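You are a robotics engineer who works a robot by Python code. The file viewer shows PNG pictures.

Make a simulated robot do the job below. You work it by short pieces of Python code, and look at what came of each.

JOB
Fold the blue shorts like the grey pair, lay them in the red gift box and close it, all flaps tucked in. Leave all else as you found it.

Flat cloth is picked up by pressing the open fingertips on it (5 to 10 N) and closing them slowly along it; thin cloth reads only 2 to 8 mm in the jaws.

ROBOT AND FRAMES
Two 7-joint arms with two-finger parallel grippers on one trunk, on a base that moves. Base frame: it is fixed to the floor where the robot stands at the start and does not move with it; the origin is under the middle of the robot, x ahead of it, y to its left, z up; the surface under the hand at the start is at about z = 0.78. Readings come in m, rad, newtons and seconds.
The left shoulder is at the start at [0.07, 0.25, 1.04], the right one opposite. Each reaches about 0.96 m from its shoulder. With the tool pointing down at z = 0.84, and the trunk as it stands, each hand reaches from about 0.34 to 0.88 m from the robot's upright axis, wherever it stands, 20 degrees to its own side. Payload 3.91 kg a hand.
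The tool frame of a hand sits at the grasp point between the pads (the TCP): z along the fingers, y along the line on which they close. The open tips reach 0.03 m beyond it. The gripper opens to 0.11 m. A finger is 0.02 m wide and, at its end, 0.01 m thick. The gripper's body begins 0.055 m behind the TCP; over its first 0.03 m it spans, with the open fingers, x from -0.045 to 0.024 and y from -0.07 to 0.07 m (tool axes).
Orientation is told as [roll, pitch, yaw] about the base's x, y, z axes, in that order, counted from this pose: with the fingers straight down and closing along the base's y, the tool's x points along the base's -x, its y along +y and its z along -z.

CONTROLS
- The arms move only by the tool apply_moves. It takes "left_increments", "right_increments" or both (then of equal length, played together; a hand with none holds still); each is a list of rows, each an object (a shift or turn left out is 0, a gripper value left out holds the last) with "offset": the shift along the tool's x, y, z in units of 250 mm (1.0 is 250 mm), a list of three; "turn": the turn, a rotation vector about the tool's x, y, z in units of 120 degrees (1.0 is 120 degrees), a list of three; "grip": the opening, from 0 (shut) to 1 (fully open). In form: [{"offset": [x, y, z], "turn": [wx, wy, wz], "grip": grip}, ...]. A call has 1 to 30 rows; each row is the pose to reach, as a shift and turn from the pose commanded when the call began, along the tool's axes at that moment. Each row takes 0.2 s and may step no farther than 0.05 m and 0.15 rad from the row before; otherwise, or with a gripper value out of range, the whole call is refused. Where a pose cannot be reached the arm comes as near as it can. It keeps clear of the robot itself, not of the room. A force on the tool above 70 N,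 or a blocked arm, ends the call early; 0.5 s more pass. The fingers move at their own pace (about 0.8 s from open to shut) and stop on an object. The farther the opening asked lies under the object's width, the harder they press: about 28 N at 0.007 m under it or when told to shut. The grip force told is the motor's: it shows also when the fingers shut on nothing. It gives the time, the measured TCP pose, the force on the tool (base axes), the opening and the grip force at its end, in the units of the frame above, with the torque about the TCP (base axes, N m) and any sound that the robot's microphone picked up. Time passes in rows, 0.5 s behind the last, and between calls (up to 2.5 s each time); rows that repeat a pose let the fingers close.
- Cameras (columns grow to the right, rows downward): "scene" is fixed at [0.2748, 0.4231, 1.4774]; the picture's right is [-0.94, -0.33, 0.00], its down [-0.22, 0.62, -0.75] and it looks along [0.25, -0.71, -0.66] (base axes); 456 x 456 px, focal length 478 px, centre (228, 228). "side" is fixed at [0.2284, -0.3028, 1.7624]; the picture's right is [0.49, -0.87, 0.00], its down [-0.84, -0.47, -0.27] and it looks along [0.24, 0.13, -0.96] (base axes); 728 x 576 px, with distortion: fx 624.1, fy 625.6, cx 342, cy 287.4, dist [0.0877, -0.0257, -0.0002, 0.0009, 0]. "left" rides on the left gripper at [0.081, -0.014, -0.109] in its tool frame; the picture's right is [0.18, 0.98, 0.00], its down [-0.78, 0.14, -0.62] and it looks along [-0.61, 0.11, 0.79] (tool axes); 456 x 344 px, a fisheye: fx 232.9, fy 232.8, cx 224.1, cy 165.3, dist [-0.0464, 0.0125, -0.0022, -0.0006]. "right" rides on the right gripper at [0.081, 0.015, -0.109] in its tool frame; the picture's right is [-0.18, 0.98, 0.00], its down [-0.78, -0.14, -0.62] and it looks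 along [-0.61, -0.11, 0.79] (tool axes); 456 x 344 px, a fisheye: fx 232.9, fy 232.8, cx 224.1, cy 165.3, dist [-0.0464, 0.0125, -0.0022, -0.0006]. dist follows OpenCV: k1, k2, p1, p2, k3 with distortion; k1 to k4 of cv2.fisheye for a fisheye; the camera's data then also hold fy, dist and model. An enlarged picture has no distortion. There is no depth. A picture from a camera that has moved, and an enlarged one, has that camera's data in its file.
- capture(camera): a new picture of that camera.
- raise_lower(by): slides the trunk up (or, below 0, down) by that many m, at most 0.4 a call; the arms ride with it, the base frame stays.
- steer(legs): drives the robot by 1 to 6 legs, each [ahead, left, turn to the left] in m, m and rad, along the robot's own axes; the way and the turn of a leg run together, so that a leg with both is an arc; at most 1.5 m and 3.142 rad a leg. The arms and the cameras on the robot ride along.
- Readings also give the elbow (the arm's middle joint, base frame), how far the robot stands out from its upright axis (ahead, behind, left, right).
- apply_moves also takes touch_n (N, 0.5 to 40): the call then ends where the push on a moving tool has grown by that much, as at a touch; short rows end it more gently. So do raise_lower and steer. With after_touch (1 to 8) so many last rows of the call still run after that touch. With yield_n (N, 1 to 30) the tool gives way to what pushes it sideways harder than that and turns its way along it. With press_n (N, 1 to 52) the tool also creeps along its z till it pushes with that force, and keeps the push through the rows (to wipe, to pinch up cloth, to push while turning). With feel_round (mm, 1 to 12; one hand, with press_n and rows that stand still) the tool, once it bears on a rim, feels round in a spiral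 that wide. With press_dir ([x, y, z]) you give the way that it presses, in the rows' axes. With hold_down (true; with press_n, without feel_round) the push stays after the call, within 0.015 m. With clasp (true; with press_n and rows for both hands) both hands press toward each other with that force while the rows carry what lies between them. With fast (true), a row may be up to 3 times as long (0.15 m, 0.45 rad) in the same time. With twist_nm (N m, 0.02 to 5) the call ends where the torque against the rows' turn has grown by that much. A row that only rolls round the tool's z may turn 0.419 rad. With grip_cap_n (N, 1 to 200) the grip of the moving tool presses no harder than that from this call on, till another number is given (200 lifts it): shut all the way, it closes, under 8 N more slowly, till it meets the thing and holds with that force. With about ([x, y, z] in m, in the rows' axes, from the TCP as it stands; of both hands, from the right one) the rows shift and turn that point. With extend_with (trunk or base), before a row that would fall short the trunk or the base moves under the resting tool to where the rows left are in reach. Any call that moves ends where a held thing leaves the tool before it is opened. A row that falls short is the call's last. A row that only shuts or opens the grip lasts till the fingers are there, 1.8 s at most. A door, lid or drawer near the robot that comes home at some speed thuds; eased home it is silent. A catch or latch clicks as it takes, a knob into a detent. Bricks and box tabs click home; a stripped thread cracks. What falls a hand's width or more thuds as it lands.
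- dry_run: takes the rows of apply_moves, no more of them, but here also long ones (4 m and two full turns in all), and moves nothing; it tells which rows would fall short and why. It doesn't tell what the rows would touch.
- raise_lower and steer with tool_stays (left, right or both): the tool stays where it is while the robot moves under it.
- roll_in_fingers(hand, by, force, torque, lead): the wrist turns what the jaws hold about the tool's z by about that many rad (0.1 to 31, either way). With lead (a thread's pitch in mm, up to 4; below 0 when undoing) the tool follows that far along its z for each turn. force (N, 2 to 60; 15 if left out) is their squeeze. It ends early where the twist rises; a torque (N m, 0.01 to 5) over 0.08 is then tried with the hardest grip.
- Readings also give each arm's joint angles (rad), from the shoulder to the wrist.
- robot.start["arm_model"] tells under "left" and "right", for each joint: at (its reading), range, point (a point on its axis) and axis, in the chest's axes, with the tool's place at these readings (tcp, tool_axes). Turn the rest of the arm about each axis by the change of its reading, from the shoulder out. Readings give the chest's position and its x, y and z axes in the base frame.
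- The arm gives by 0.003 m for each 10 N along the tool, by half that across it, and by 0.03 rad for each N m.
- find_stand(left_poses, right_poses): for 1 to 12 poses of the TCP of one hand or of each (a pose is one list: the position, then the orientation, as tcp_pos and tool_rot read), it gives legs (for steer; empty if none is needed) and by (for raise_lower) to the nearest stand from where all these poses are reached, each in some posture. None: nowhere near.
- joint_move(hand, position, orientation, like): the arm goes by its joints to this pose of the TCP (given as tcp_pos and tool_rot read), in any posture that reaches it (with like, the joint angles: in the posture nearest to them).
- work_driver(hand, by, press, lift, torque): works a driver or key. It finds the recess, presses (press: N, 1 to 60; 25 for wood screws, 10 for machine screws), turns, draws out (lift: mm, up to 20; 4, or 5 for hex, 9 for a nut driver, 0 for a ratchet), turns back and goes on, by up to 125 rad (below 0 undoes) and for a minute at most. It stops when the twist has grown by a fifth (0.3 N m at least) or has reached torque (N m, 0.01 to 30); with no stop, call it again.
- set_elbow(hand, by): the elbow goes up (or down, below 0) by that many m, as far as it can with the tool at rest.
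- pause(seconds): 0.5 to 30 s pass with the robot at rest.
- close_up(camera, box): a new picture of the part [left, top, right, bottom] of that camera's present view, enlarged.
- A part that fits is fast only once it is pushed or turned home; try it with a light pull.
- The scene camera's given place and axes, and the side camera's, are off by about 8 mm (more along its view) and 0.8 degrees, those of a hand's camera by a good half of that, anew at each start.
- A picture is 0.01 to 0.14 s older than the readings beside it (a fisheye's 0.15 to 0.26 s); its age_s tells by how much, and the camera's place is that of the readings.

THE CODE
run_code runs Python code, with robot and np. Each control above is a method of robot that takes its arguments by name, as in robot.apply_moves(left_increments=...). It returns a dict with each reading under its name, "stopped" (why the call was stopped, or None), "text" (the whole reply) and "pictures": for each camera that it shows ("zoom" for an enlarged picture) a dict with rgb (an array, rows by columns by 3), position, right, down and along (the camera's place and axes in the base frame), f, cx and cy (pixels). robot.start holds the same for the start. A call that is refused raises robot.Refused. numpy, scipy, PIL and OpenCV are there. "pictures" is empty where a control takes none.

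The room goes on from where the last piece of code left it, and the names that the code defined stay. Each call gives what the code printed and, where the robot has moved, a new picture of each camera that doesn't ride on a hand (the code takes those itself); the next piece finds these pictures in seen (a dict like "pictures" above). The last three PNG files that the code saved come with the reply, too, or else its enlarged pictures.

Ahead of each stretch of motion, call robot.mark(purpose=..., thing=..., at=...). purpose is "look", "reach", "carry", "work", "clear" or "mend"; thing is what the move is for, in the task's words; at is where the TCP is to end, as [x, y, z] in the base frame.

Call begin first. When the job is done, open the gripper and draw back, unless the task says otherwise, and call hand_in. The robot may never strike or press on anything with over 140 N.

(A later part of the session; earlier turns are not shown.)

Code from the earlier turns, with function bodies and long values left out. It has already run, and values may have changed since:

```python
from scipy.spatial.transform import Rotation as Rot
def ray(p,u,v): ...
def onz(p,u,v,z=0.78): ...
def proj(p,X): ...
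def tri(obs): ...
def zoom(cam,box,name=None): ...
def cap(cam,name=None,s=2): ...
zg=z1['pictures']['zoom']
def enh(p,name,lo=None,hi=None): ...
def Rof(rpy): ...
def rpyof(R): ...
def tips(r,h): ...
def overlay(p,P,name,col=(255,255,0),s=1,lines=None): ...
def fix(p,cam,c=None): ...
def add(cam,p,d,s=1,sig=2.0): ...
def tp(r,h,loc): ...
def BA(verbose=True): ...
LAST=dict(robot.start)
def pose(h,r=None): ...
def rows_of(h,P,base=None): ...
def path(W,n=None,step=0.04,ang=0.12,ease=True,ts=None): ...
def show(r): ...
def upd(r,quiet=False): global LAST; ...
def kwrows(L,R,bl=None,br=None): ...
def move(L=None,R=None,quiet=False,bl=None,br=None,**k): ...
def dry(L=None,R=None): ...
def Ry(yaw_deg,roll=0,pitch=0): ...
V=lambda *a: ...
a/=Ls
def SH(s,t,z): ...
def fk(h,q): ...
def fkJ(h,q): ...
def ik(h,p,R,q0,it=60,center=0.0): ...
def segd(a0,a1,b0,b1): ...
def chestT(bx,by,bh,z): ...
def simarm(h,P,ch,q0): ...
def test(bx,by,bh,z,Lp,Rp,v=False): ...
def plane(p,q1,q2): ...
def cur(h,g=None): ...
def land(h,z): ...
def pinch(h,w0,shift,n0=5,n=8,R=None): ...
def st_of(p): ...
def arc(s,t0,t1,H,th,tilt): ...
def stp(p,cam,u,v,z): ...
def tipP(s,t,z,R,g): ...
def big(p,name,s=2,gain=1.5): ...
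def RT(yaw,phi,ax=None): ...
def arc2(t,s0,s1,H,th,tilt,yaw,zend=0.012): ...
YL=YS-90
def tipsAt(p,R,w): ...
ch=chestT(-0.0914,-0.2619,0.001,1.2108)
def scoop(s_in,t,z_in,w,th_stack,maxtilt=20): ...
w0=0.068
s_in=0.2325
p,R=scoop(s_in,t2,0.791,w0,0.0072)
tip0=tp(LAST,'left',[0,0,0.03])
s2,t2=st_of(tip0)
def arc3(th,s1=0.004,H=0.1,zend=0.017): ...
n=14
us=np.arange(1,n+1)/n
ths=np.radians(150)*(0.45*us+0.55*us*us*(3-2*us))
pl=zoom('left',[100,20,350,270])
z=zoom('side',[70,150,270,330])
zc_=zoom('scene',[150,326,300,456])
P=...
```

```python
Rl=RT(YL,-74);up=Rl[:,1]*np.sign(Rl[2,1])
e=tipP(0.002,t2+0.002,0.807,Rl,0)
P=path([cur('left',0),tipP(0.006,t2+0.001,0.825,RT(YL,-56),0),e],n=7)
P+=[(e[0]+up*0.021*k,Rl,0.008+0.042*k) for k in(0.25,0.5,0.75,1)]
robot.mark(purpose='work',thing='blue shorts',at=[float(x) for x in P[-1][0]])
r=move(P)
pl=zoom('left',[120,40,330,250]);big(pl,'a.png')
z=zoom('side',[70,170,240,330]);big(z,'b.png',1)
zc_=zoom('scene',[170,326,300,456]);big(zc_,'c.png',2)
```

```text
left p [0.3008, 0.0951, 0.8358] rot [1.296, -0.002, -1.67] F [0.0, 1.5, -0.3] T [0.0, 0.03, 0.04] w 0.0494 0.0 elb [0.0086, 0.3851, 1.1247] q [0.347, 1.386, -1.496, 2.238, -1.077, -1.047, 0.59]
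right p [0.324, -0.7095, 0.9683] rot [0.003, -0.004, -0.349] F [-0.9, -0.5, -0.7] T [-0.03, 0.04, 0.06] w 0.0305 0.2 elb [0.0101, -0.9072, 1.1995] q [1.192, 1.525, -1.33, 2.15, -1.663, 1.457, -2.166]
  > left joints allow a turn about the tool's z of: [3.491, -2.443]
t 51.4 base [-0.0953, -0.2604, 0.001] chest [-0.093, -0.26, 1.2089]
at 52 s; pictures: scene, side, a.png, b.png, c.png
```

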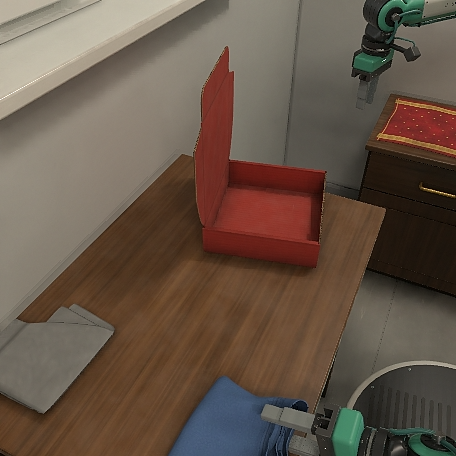

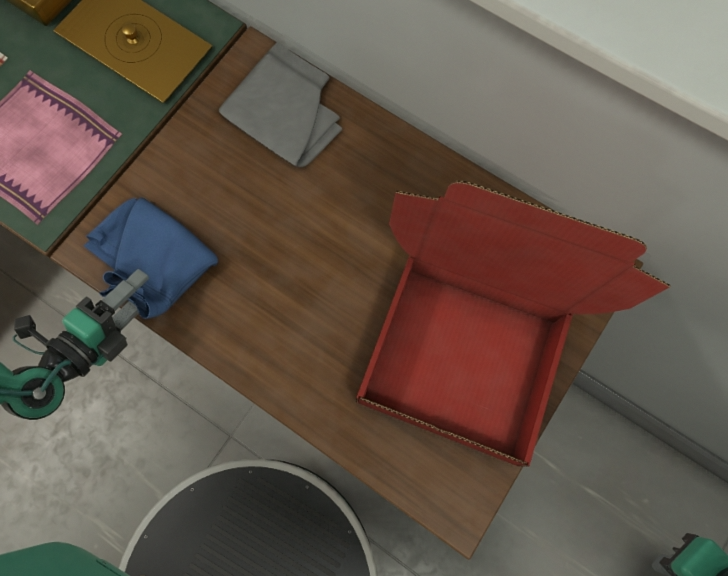

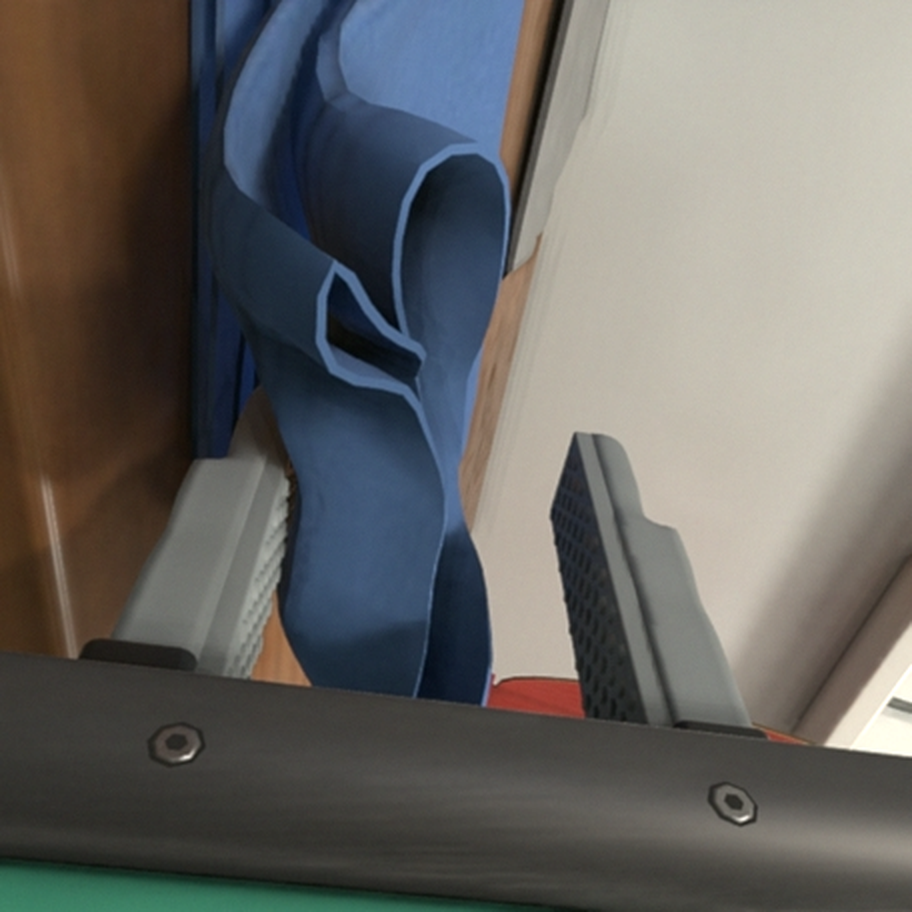

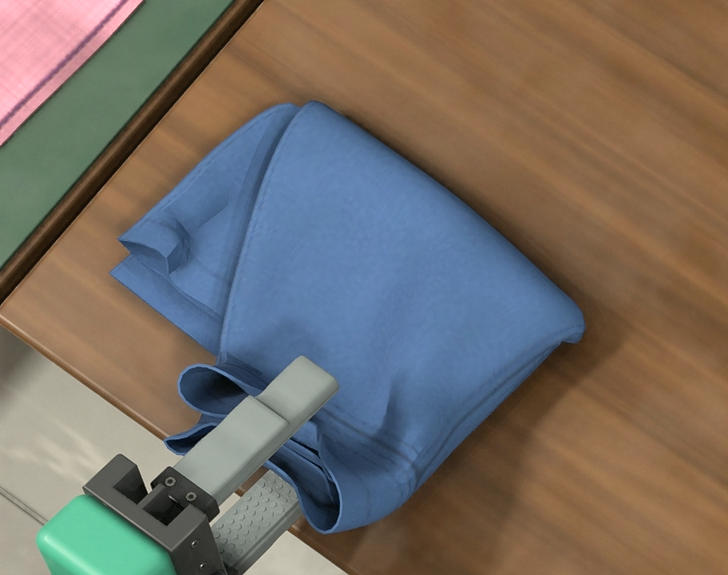

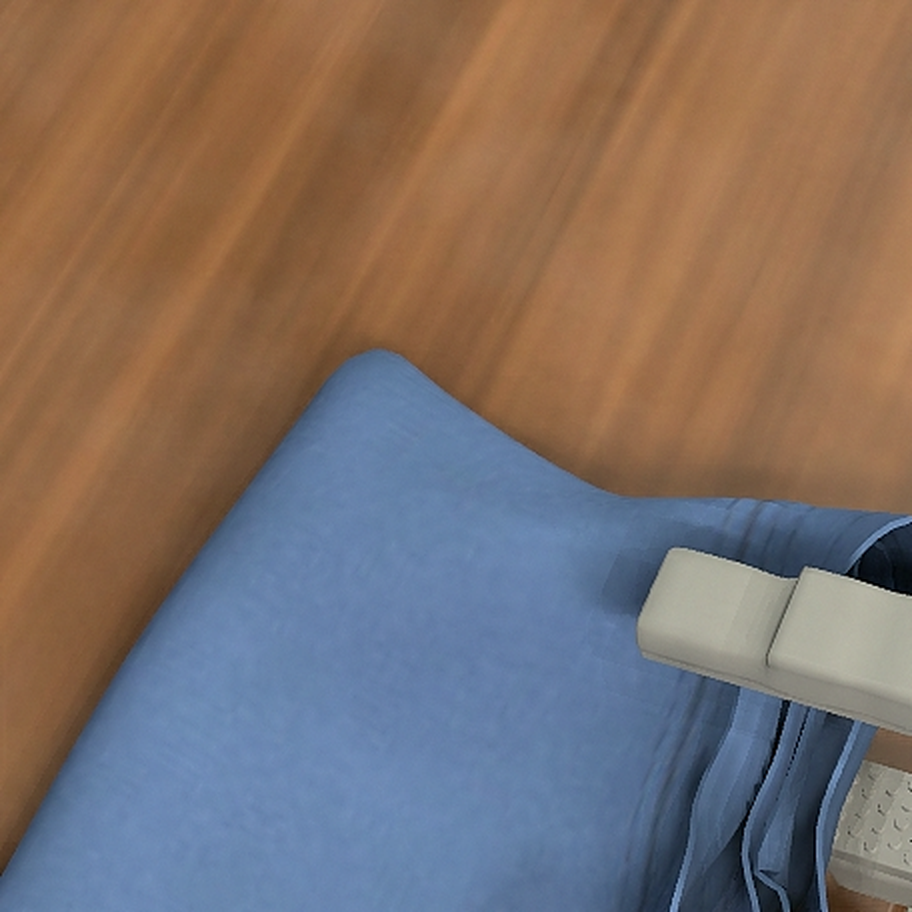

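```python
p0,_=pose('left')
P=[]
for k in np.linspace(0,1,9)[1:]:
    w=0.05-0.026*min(1,k/0.6)
    P.append((p0-a*0.08*k-up*(0.05-w)/2+V(0,0,0.001),Rl,w))
robot.mark(purpose='clear',thing='blue shorts',at=[float(x) for x in P[-1][0]])
r=move(P)
pl=zoom('left',[120,20,330,230]);big(pl,'a.png')
z=zoom('side',[70,170,240,330]);big(z,'b.png',1)
zc_=zoom('scene',[170,316,310,456]);big(zc_,'c.png',2)
```

```text
left p [0.2165, 0.1025, 0.8255] rot [1.288, 0.004, -1.67] F [0.4, -0.1, -1.1] T [-0.02, -0.01, 0.01] w 0.0241 0.5 elb [-0.0128, 0.3818, 1.1374] q [0.19, 1.435, -1.583, 2.271, -1.278, -1.197, 0.668]
right p [0.324, -0.7095, 0.9682] rot [0.003, -0.004, -0.349] F [0.1, 0.0, 0.0] T [0.0, 0.01, -0.01] w 0.0305 0.2 elb [0.0105, -0.9117, 1.1989] q [1.192, 1.525, -1.332, 2.15, -1.663, 1.457, -2.166]
  > left joints allow a turn about the tool's z of: [3.665, -2.269]
t 53.8 base [-0.0953, -0.2604, 0.001] chest [-0.0932, -0.26, 1.2089]
at 54 s; pictures: scene, side, a.png, b.png, c.png
```

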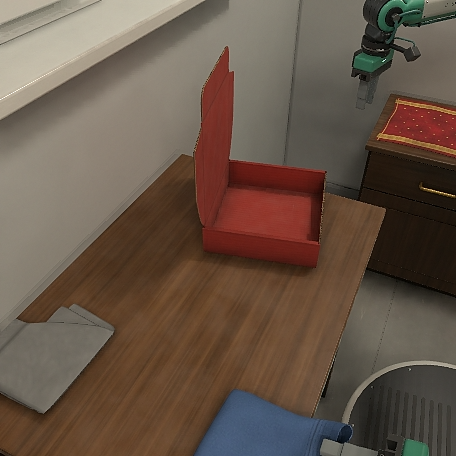

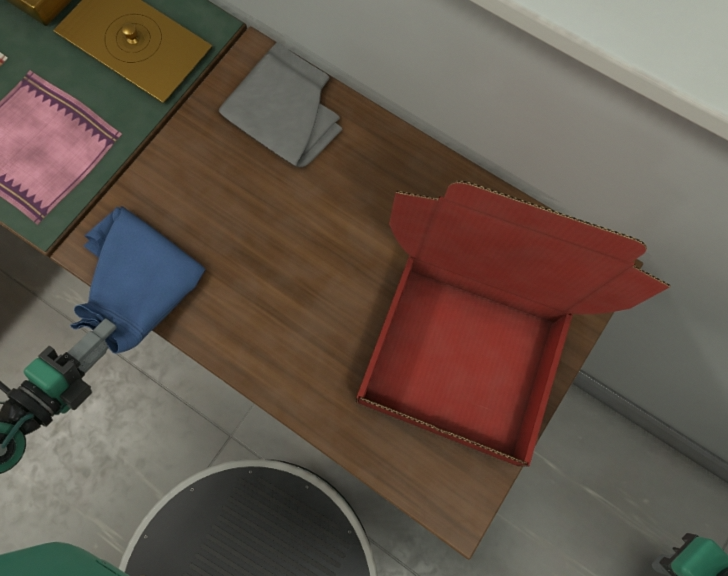

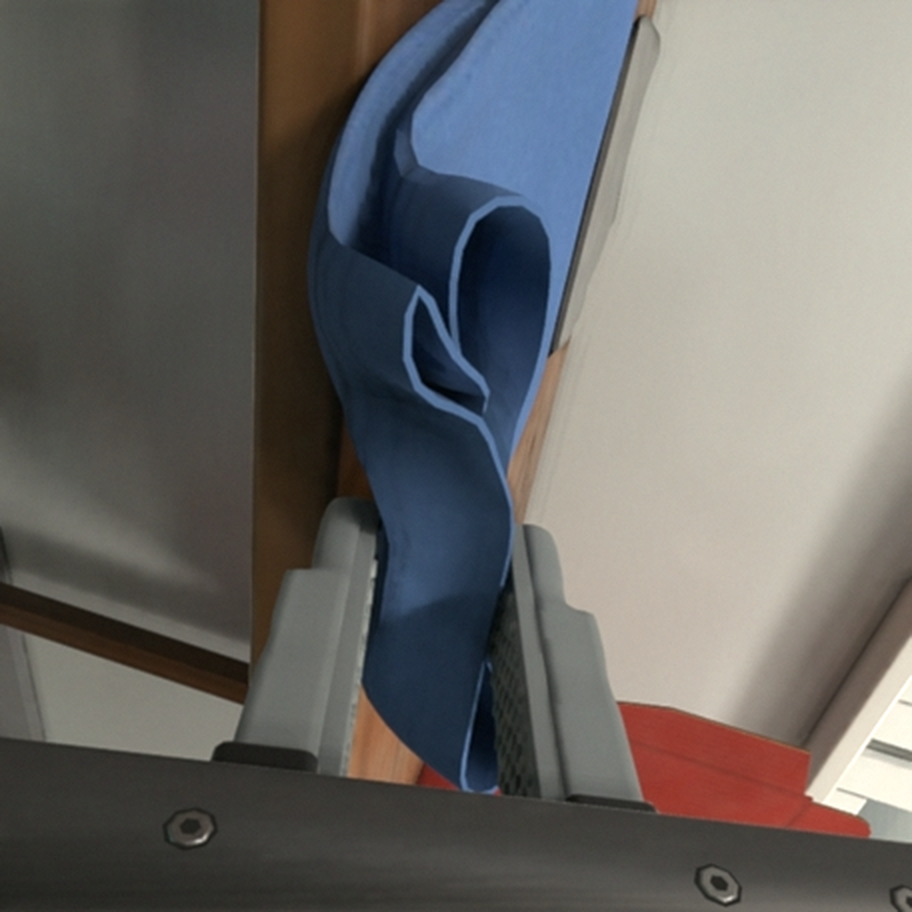

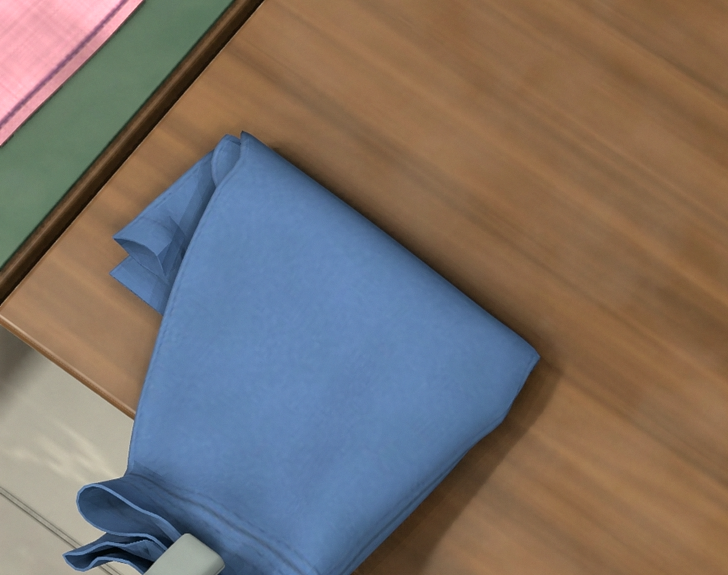

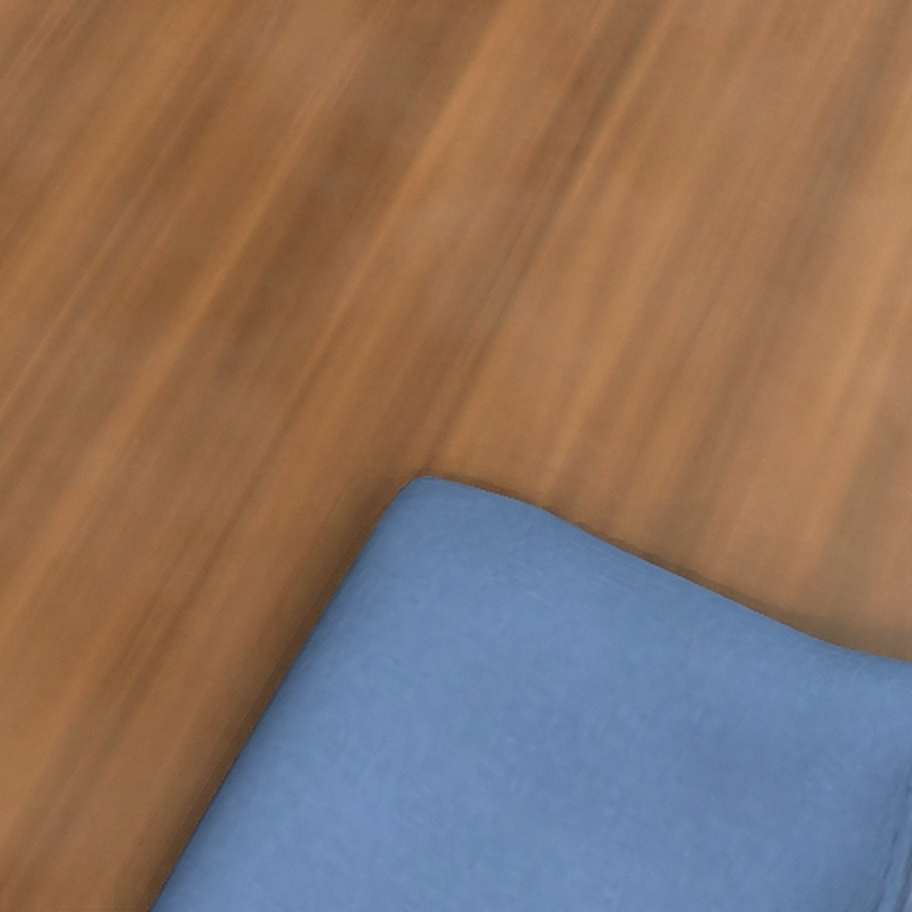

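```python
def lowtip(r=None):
    p,R=pose('left',r);w=(LAST if r is None else r)['left_gripper_width']
    y=R[:,1]*np.sign(R[:,1]@(a+V(0,0,1)))
    return p+R[:,2]*0.03-y*w/2
def byLow(q,phi,w):
    R=RT(YL,phi);y=R[:,1]*np.sign(R[:,1]@(a+V(0,0,1)))
    return (q+y*w/2-R[:,2]*0.03,R,w)
q0=lowtip();print(st_of(q0),q0)
P=[byLow(q0+V(0,0,-0.003)*k,-74+46*k,0.024+0.02*min(1,k*3)) for k in np.linspace(0,1,8)[1:]]
robot.mark(purpose='mend',thing='blue shorts',at=[float(x) for x in P[-1][0]])
r=move(P)
pl=zoom('left',[140,60,310,230]);big(pl,'a.png')
z=zoom('side',[50,230,190,370]);big(z,'b.png',1)
```

```text
(np.float64(-0.07959116395128321), np.float64(0.055661349432754914)) [0.2418 0.1001 0.8056]
left p [0.2483, 0.1004, 0.8384] rot [0.49, -0.006, -1.677] F [0.7, 0.2, 0.1] T [-0.02, 0.0, -0.01] w 0.044 0.4 elb [-0.0068, 0.392, 1.1885] q [0.466, 1.552, -1.302, 2.452, 0.321, -0.871, -0.291]
right p [0.3243, -0.7095, 0.9681] rot [0.003, -0.004, -0.349] F [-0.6, 0.9, -0.5] T [-0.01, 0.05, -0.03] w 0.0305 0.0 elb [0.0139, -0.9097, 1.2029] q [1.192, 1.525, -1.33, 2.15, -1.663, 1.457, -2.166]
  > left joints allow a turn about the tool's z of: [2.618, -3.316]
t 55.6 base [-0.0953, -0.2604, 0.001] chest [-0.0926, -0.26, 1.2089]
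at 56 s; pictures: scene, side, a.png, b.png
```

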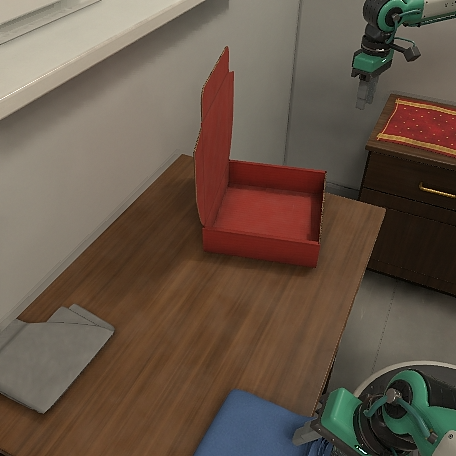

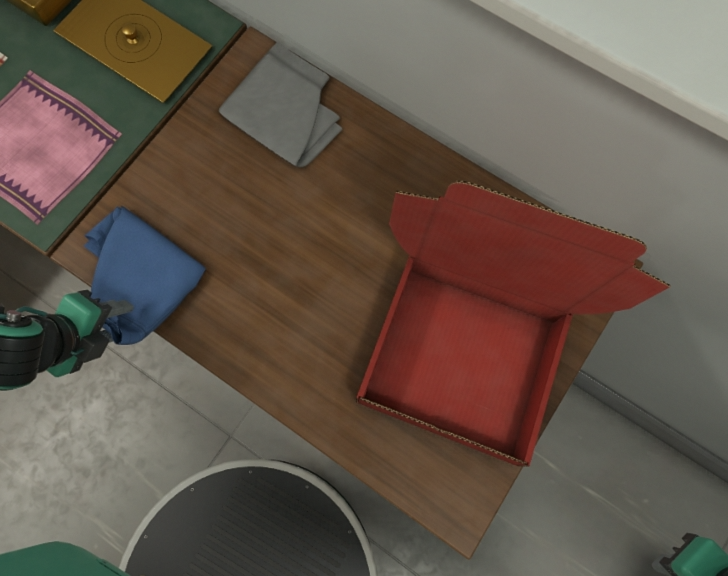

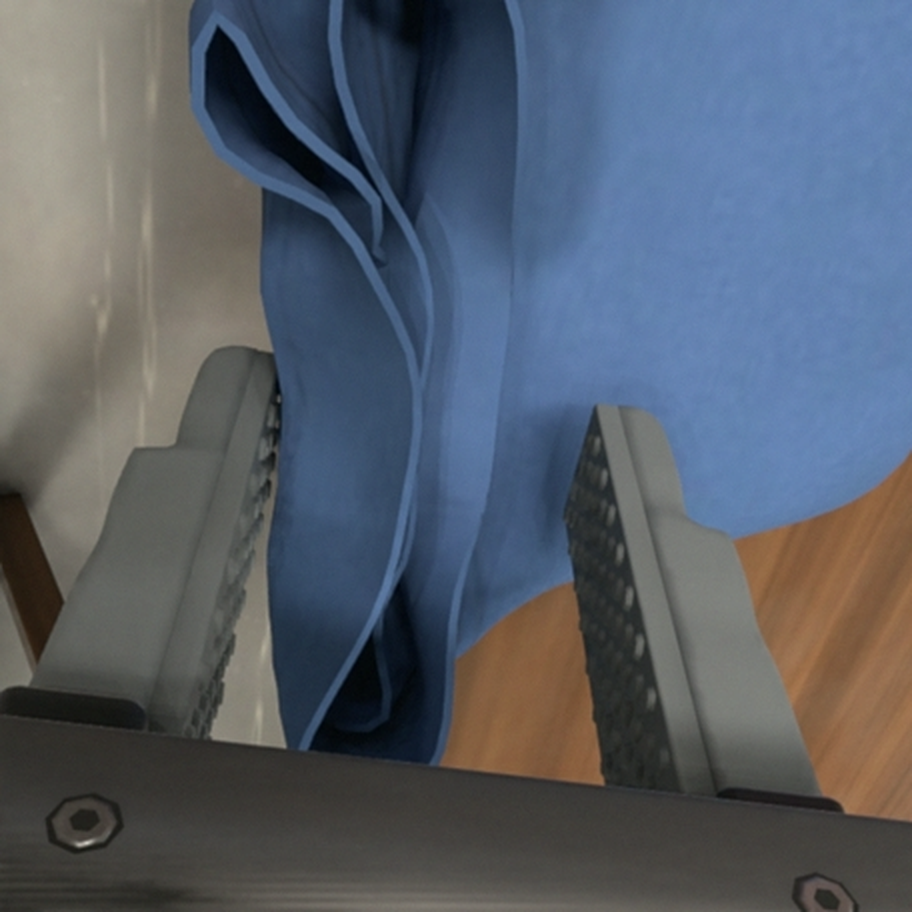

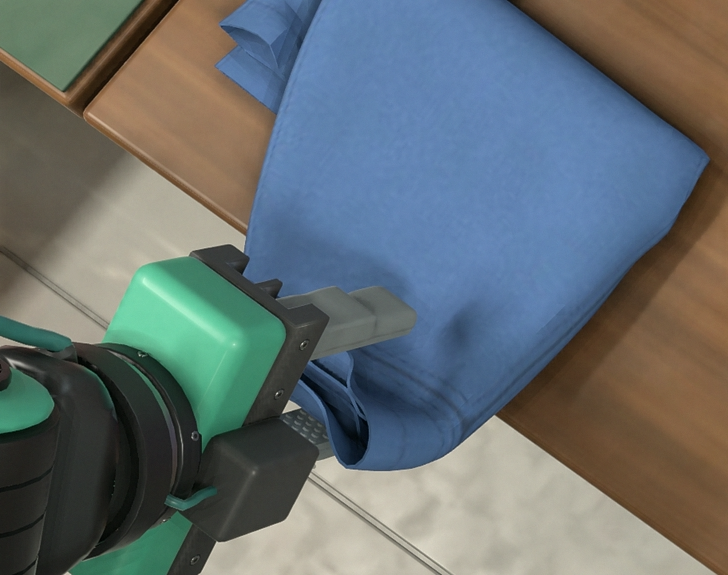

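```python
q0=lowtip();R28=RT(YL,-28);yv=R28[:,1]*np.sign(R28[:,1]@a)
q1=q0+yv*0.008+R28[:,2]*0.004
P=[byLow(q0+(q1-q0)*min(1,k*1.5),-28,0.044-0.038*k) for k in(0.25,0.5,0.75,1)]
P+=[(P[-1][0],R28,0)]*2
robot.mark(purpose='mend',thing='blue shorts',at=[float(x) for x in P[-1][0]])
r=move(P)
pl=zoom('left',[140,60,310,230]);big(pl,'a.png')
if 0.002<r['left_gripper_width']<0.014:
    s3,t3=st_of(tp(LAST,'left',[0,0,0.03]))
    P=path([cur('left',0),tipP(-0.02,t3,0.875,RT(YL,-35),0),tipP(0.06,t3,0.922,RT(YL,-40),0),tipP(0.14,t3,0.924,RT(YL,-40),0)],n=11)
    robot.mark(purpose='mend',thing='blue shorts',at=[float(x) for x in P[-1][0]])
    r=move(P)
    z=zoom('side',[70,150,270,330]);big(z,'b.png',1)
    zc_=zoom('scene',[120,286,290,456]);big(zc_,'c.png',2)
```

```text
left p [0.2406, 0.1006, 0.8295] rot [0.49, 0.004, -1.667] F [-0.6, 0.0, -0.2] T [-0.02, 0.01, 0.02] w 0.0068 3.7 elb [-0.0082, 0.3884, 1.1843] q [0.442, 1.541, -1.321, 2.45, 0.26, -0.883, -0.253]
right p [0.3239, -0.7095, 0.9683] rot [0.003, -0.004, -0.349] F [0.4, -0.6, 0.2] T [0.03, -0.01, 0.0] w 0.0305 0.1 elb [0.0139, -0.9097, 1.2029] q [1.192, 1.525, -1.33, 2.15, -1.663, 1.457, -2.166]
  > left joints allow a turn about the tool's z of: [2.618, -3.142]
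t 62.1 base [-0.0953, -0.2604, 0.001] chest [-0.093, -0.26, 1.2089]
left p [0.4422, 0.081, 0.9474] rot [0.699, 0.001, -1.673] F [0.2, 0.7, -1.1] T [0.03, 0.02, 0.01] w 0.0068 3.2 elb [0.073, 0.3702, 1.1326] q [0.848, 1.299, -1.129, 2.227, 0.696, -1.026, -0.583]
right p [0.3242, -0.7096, 0.9681] rot [0.003, -0.004, -0.349] F [0.1, -0.6, -0.5] T [-0.01, -0.02, -0.02] w 0.0305 0.1 elb [0.0139, -0.9097, 1.2029] q [1.192, 1.527, -1.332, 2.152, -1.663, 1.457, -2.166]
  > left joints allow a turn about the tool's z of: [2.443, -5.061]
t 64.7 base [-0.0953, -0.2604, 0.001] chest [-0.0921, -0.2597, 1.2099]
at 65 s; pictures: scene, side, a.png, b.png, c.png
```

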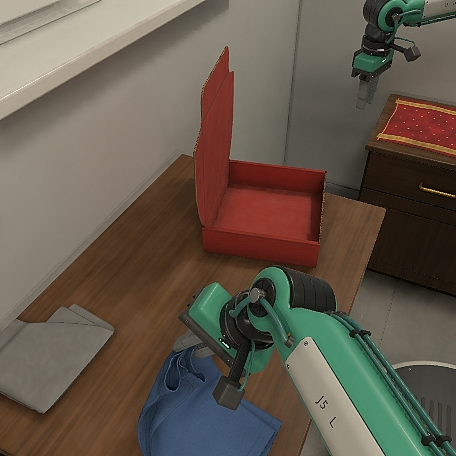

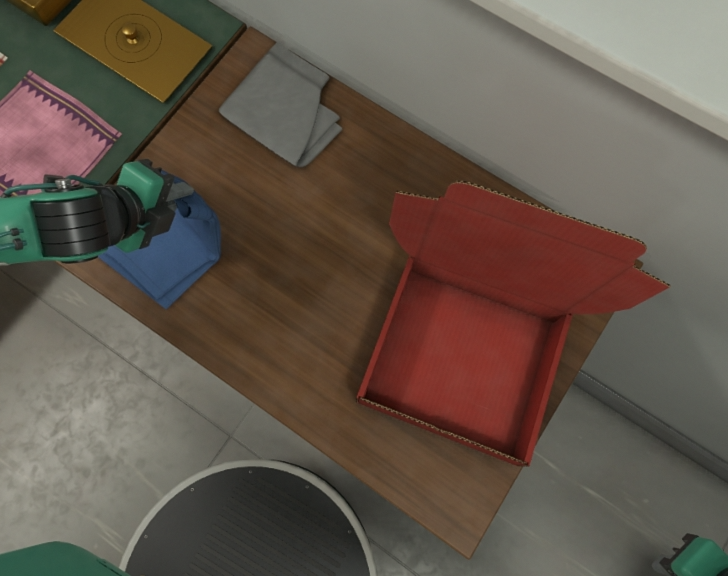

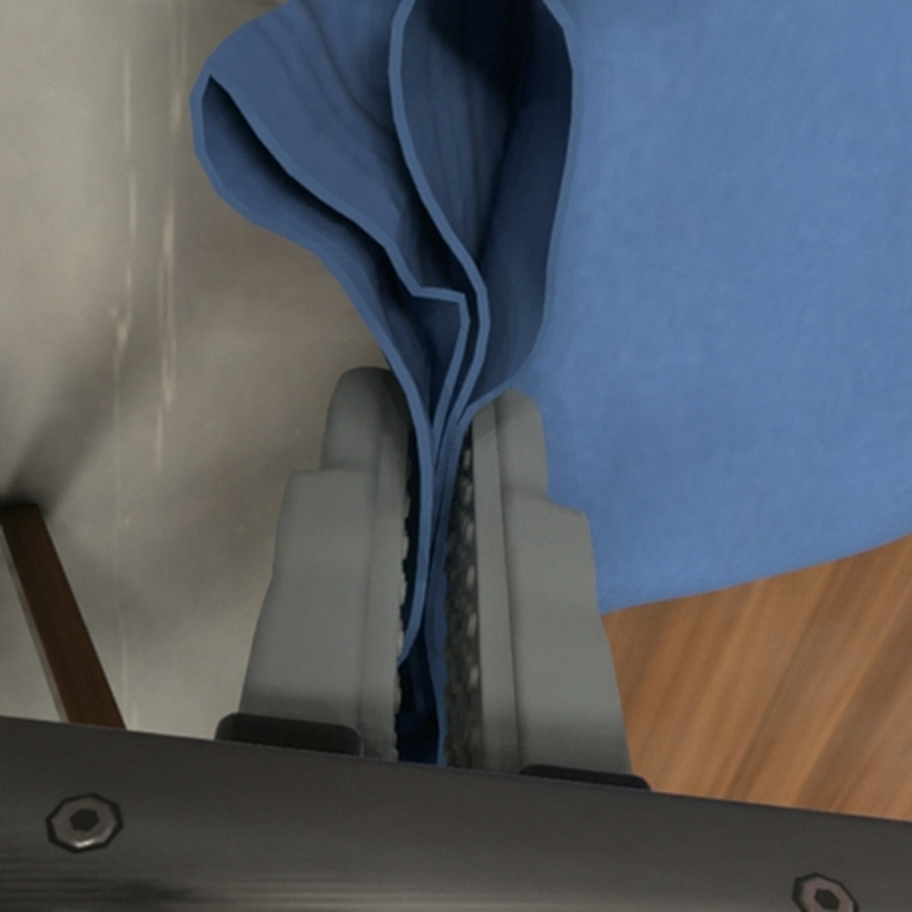

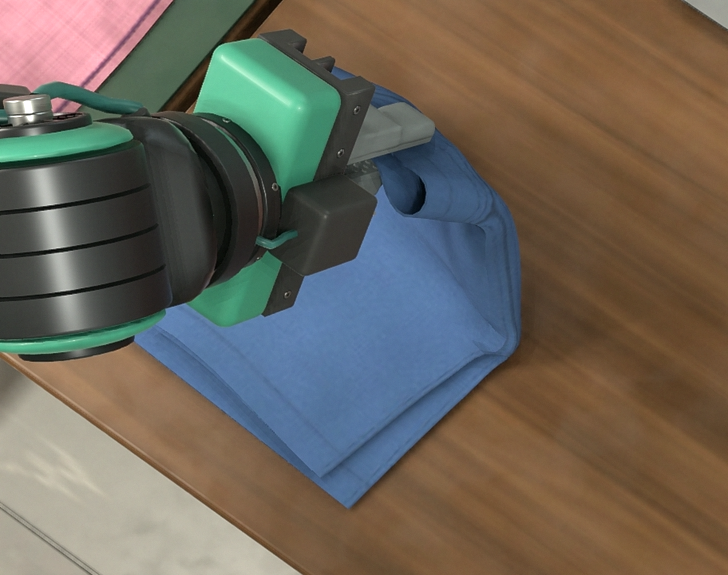

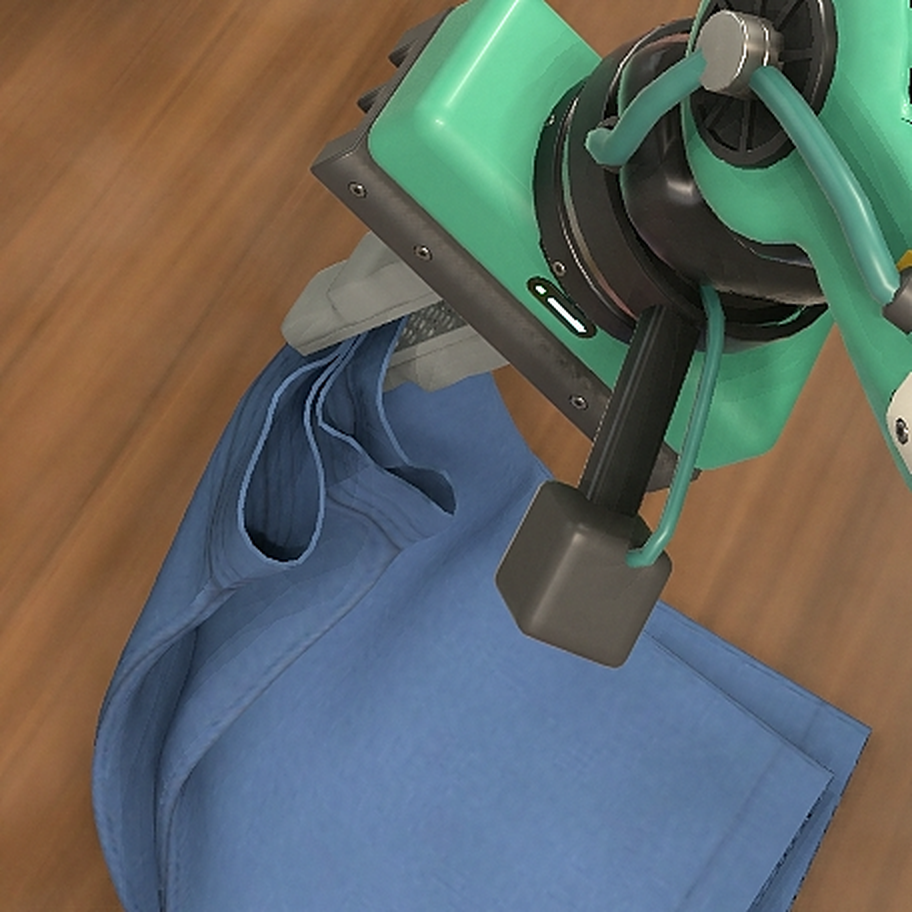

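```python
tip0=tp(LAST,'left',[0,0,0.03]);s3,t3=st_of(tip0)
R85=RT(YL,-84)
P=path([cur('left',0),tipP(0.07,t3+0.001,0.918,RT(YL,-50),0),tipP(0.005,t3+0.002,0.88,RT(YL,-64),0),tipP(-0.036,t3+0.002,0.83,RT(YL,-77),0),tipP(-0.047,t3+0.002,0.799,R85,0)],n=12)
robot.mark(purpose='work',thing='blue shorts',at=[float(x) for x in P[-1][0]])
r=move(P)
z=zoom('side',[60,180,240,350]);big(z,'b.png',1)
zc_=zoom('scene',[180,316,320,456]);big(zc_,'c.png',2)
pl=zoom('left',[120,20,330,230]);big(pl,'a.png')
```

```text
left p [0.2434, 0.1028, 0.801] rot [1.461, -0.005, -1.672] F [0.7, 0.2, 0.2] T [-0.01, 0.01, 0.04] w 0.0067 3.1 elb [-0.0027, 0.3692, 1.0924] q [0.187, 1.307, -1.557, 2.098, -1.421, -1.279, 0.766]
right p [0.324, -0.7094, 0.9679] rot [0.003, -0.004, -0.349] F [0.1, 0.9, 0.5] T [-0.03, -0.02, -0.02] w 0.0305 0.2 elb [0.0097, -0.909, 1.2035] q [1.187, 1.524, -1.337, 2.149, -1.669, 1.45, -2.166]
  > left joints allow a turn about the tool's z of: [3.665, -2.094]
t 67.8 base [-0.0953, -0.2604, 0.001] chest [-0.0923, -0.2604, 1.2137]
at 68 s; pictures: scene, side, b.png, c.png, a.png
```

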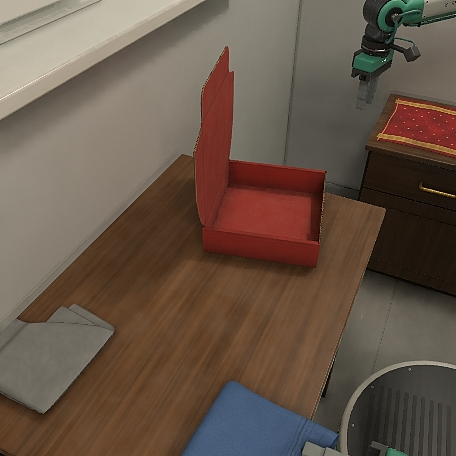

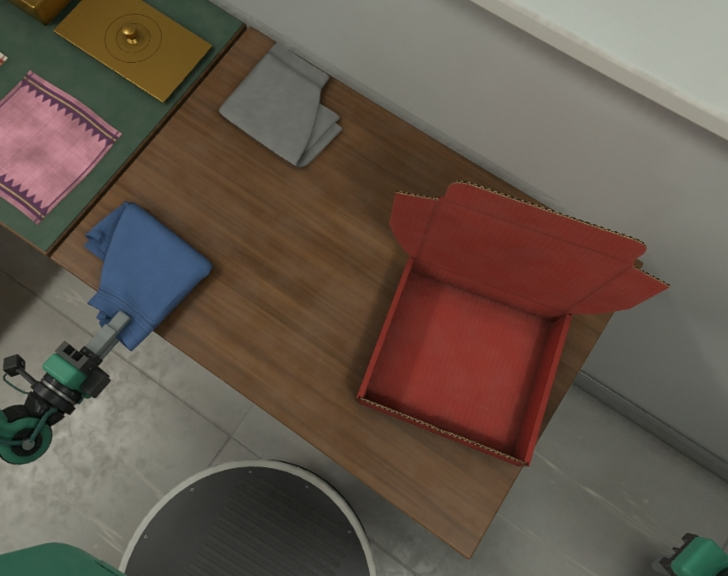

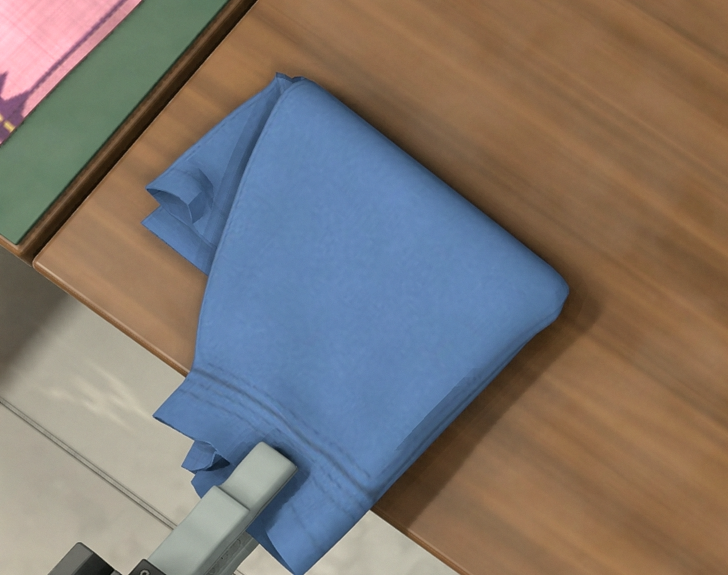

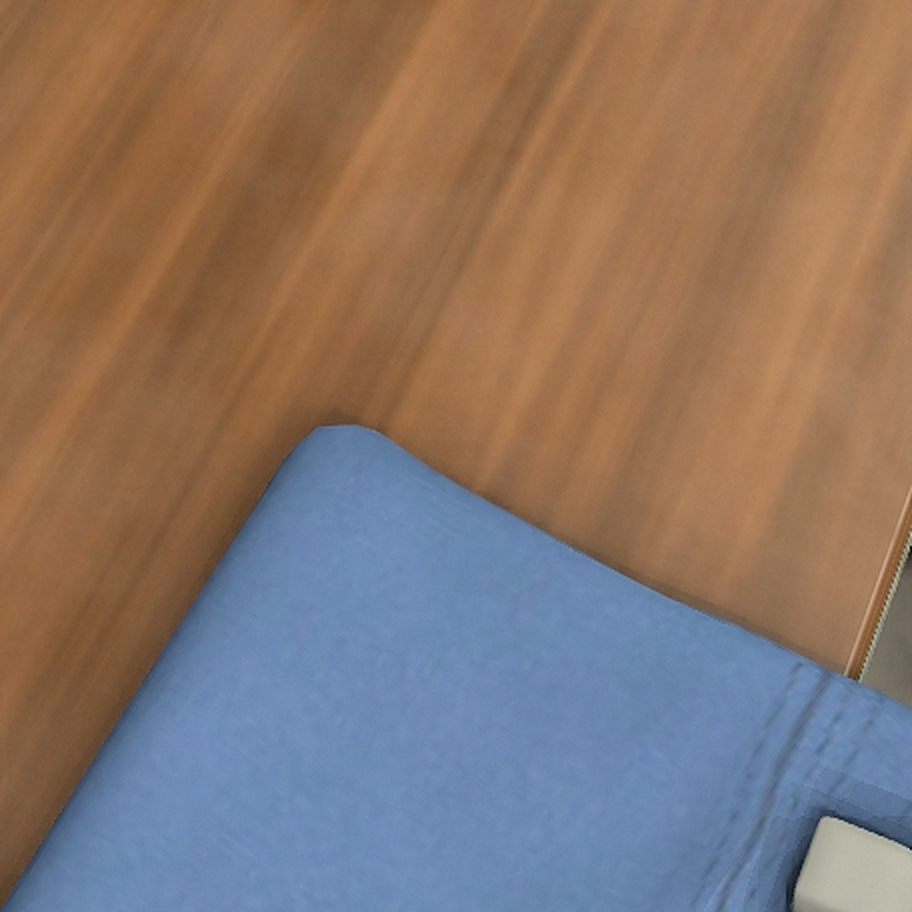

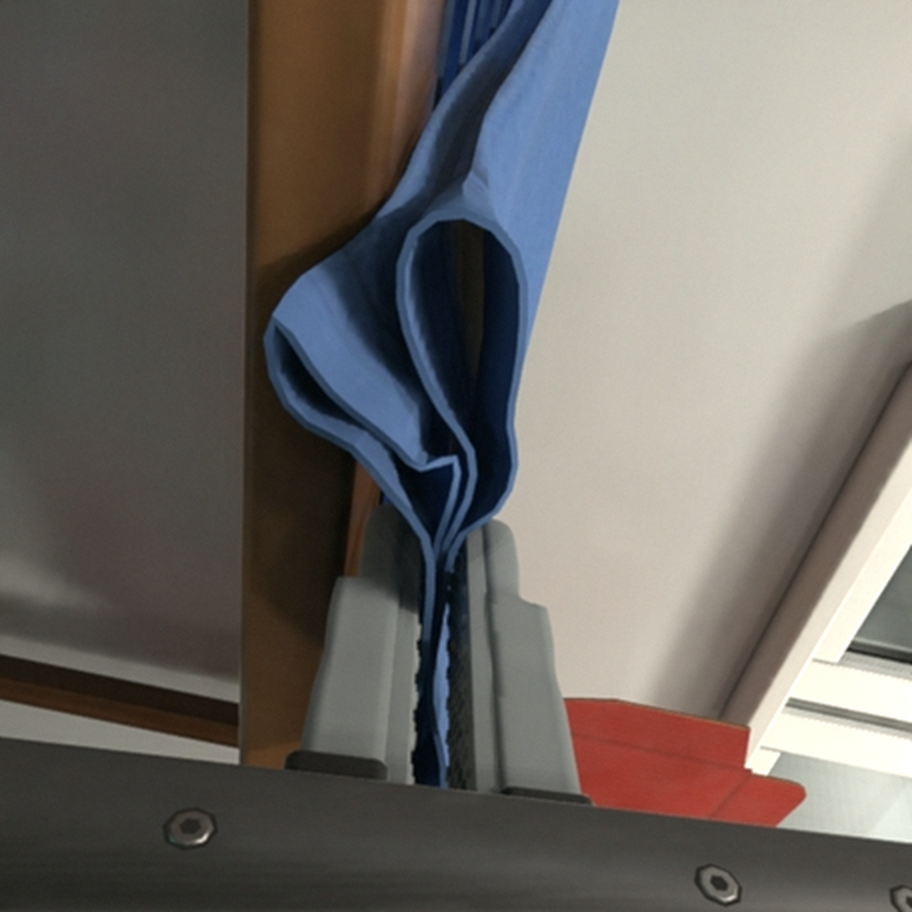

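```python
for k,q,zz in[('foldL',(305,79),.795),('foldM',(440,180),.797),('foldR',(569,287),.797),('waistL',(153,416),.80),('waistR',(298,575),.80),('botOut',(142,222),.784),('topOut',(146,187),.79),('table',(372,511),.781),('table2',(190,375),.781)]: print(k,stp(z,'side',*q,zz))
print(st_of(tp(LAST,'left',[0,0,0.03])))
# grey pair, with the same camera
G={k:onz(fix(zg,'side'),*q,zz) for k,q,zz in[('foldL',(143,290),.793),('foldR',(428,486),.793),('waistR',(543,170),.789),('waistL',(356,43),.789),('hem1',(582,312),.786),('hem2',(591,353),.784)]}
gb=(G['foldL']-G['foldR'])*[1,1,0];gb/=np.linalg.norm(gb);ga=np.cross(gb,[0,0,1])
for k,v in G.items(): print('grey',k,round((v-G['foldL'])@ga,4),round((v-G['foldL'])@gb,4))
```

```text
foldL [0.1065 0.1773]
foldM [0.103  0.0878]
foldR [0.0958 0.0023]
waistL [-0.0667  0.1213]
waistR [-0.0855  0.0164]
botOut [0.0042 0.1991]
topOut [0.0187 0.2063]
table [-0.0428  0.0151]
table2 [-0.0414  0.1297]
(np.float64(-0.048484838729434626), np.float64(0.058523699880198315))
grey foldL 0.0 0.0
grey foldR -0.0 -0.1739
grey waistR 0.1712 -0.1119
grey waistL 0.1736 0.0075
grey hem1 0.1208 -0.1736
grey hem2 0.1065 -0.1898
at 68 s; pictures: none, as the robot has not moved
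```

```python
Rq=Rot.from_euler('z',5,degrees=True).as_matrix()@R85
P=path([cur('left',0),tipP(-0.034,0.0595,0.812,Rot.from_euler('z',3,degrees=True).as_matrix()@R85,0),tipP(-0.024,0.060,0.803,Rq,0)],n=5)
robot.mark(purpose='work',thing='blue shorts',at=[float(x) for x in P[-1][0]])
r=move(P,quiet=True)
z=zoom('side',[60,180,240,350]);big(z,'b.png',1)
zc_=zoom('scene',[180,316,320,456]);big(zc_,'c.png',2)
```

```text
at 69 s; pictures: scene, side, b.png, c.png
```

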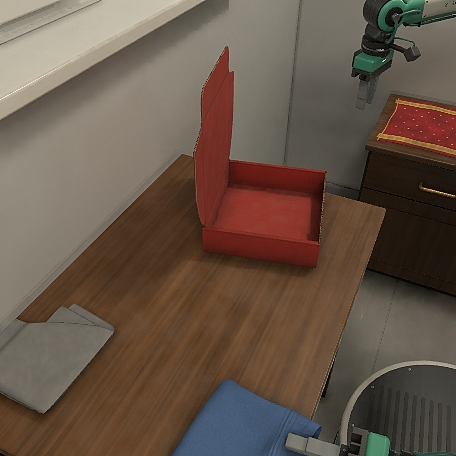

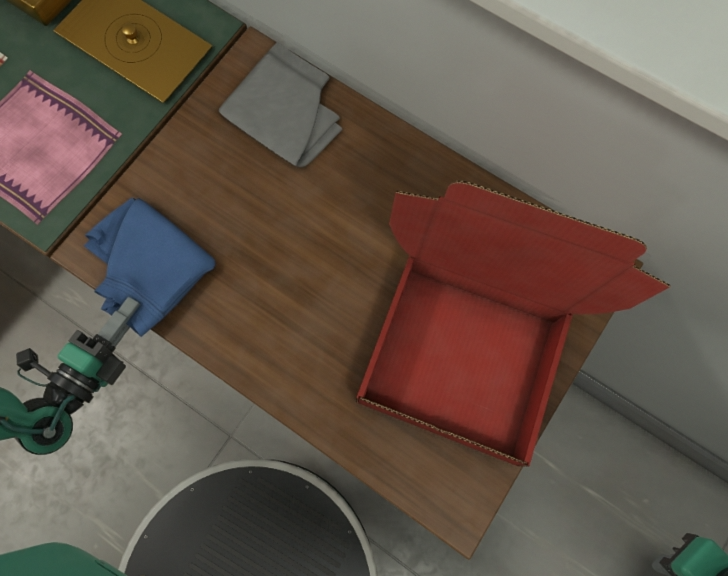

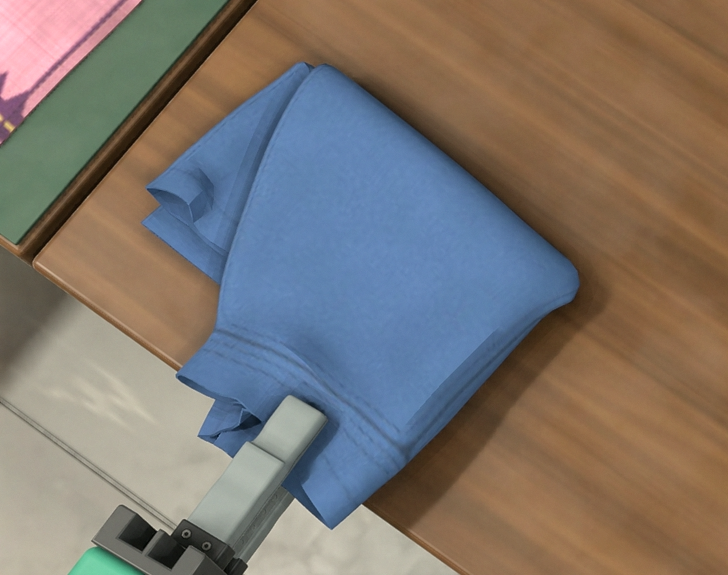

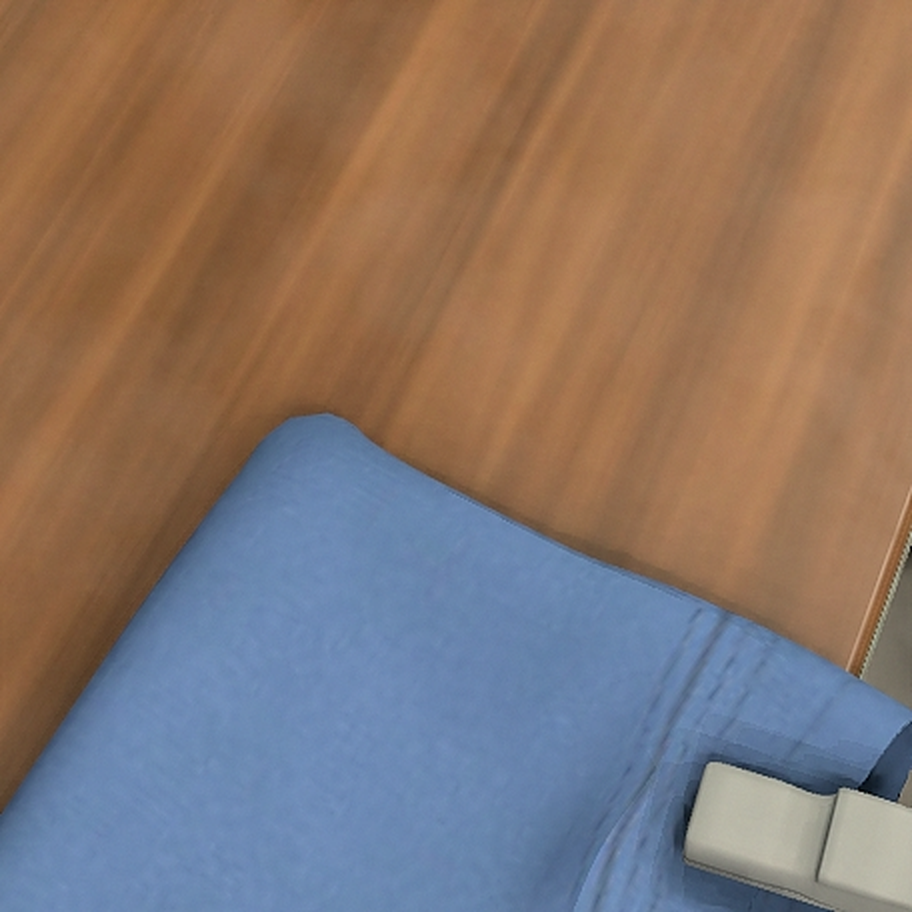

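```python
p0,R_=pose('left');upq=R_[:,1]*np.sign(R_[2,1])
P=[(p0+upq*((w-0.007)/2-0.003*k),R_,w) for k,w in[(0.3,0.022),(0.7,0.042),(1,0.062)]]
p1=P[-1][0]
P+=[(p1-a*0.015,R_,0.07),(p1-a*0.04,R_,0.07),(p1-a*0.055+V(0,0,0.004),R_,0.07)]
robot.mark(purpose='clear',thing='blue shorts',at=[float(x) for x in P[-1][0]])
r=move(P,quiet=True)
z=zoom('side',[60,180,240,350]);big(z,'b.png',1)
pl=zoom('left',[120,20,330,230]);big(pl,'a.png')
```

```text
at 71 s; pictures: scene, side, b.png, a.png
```

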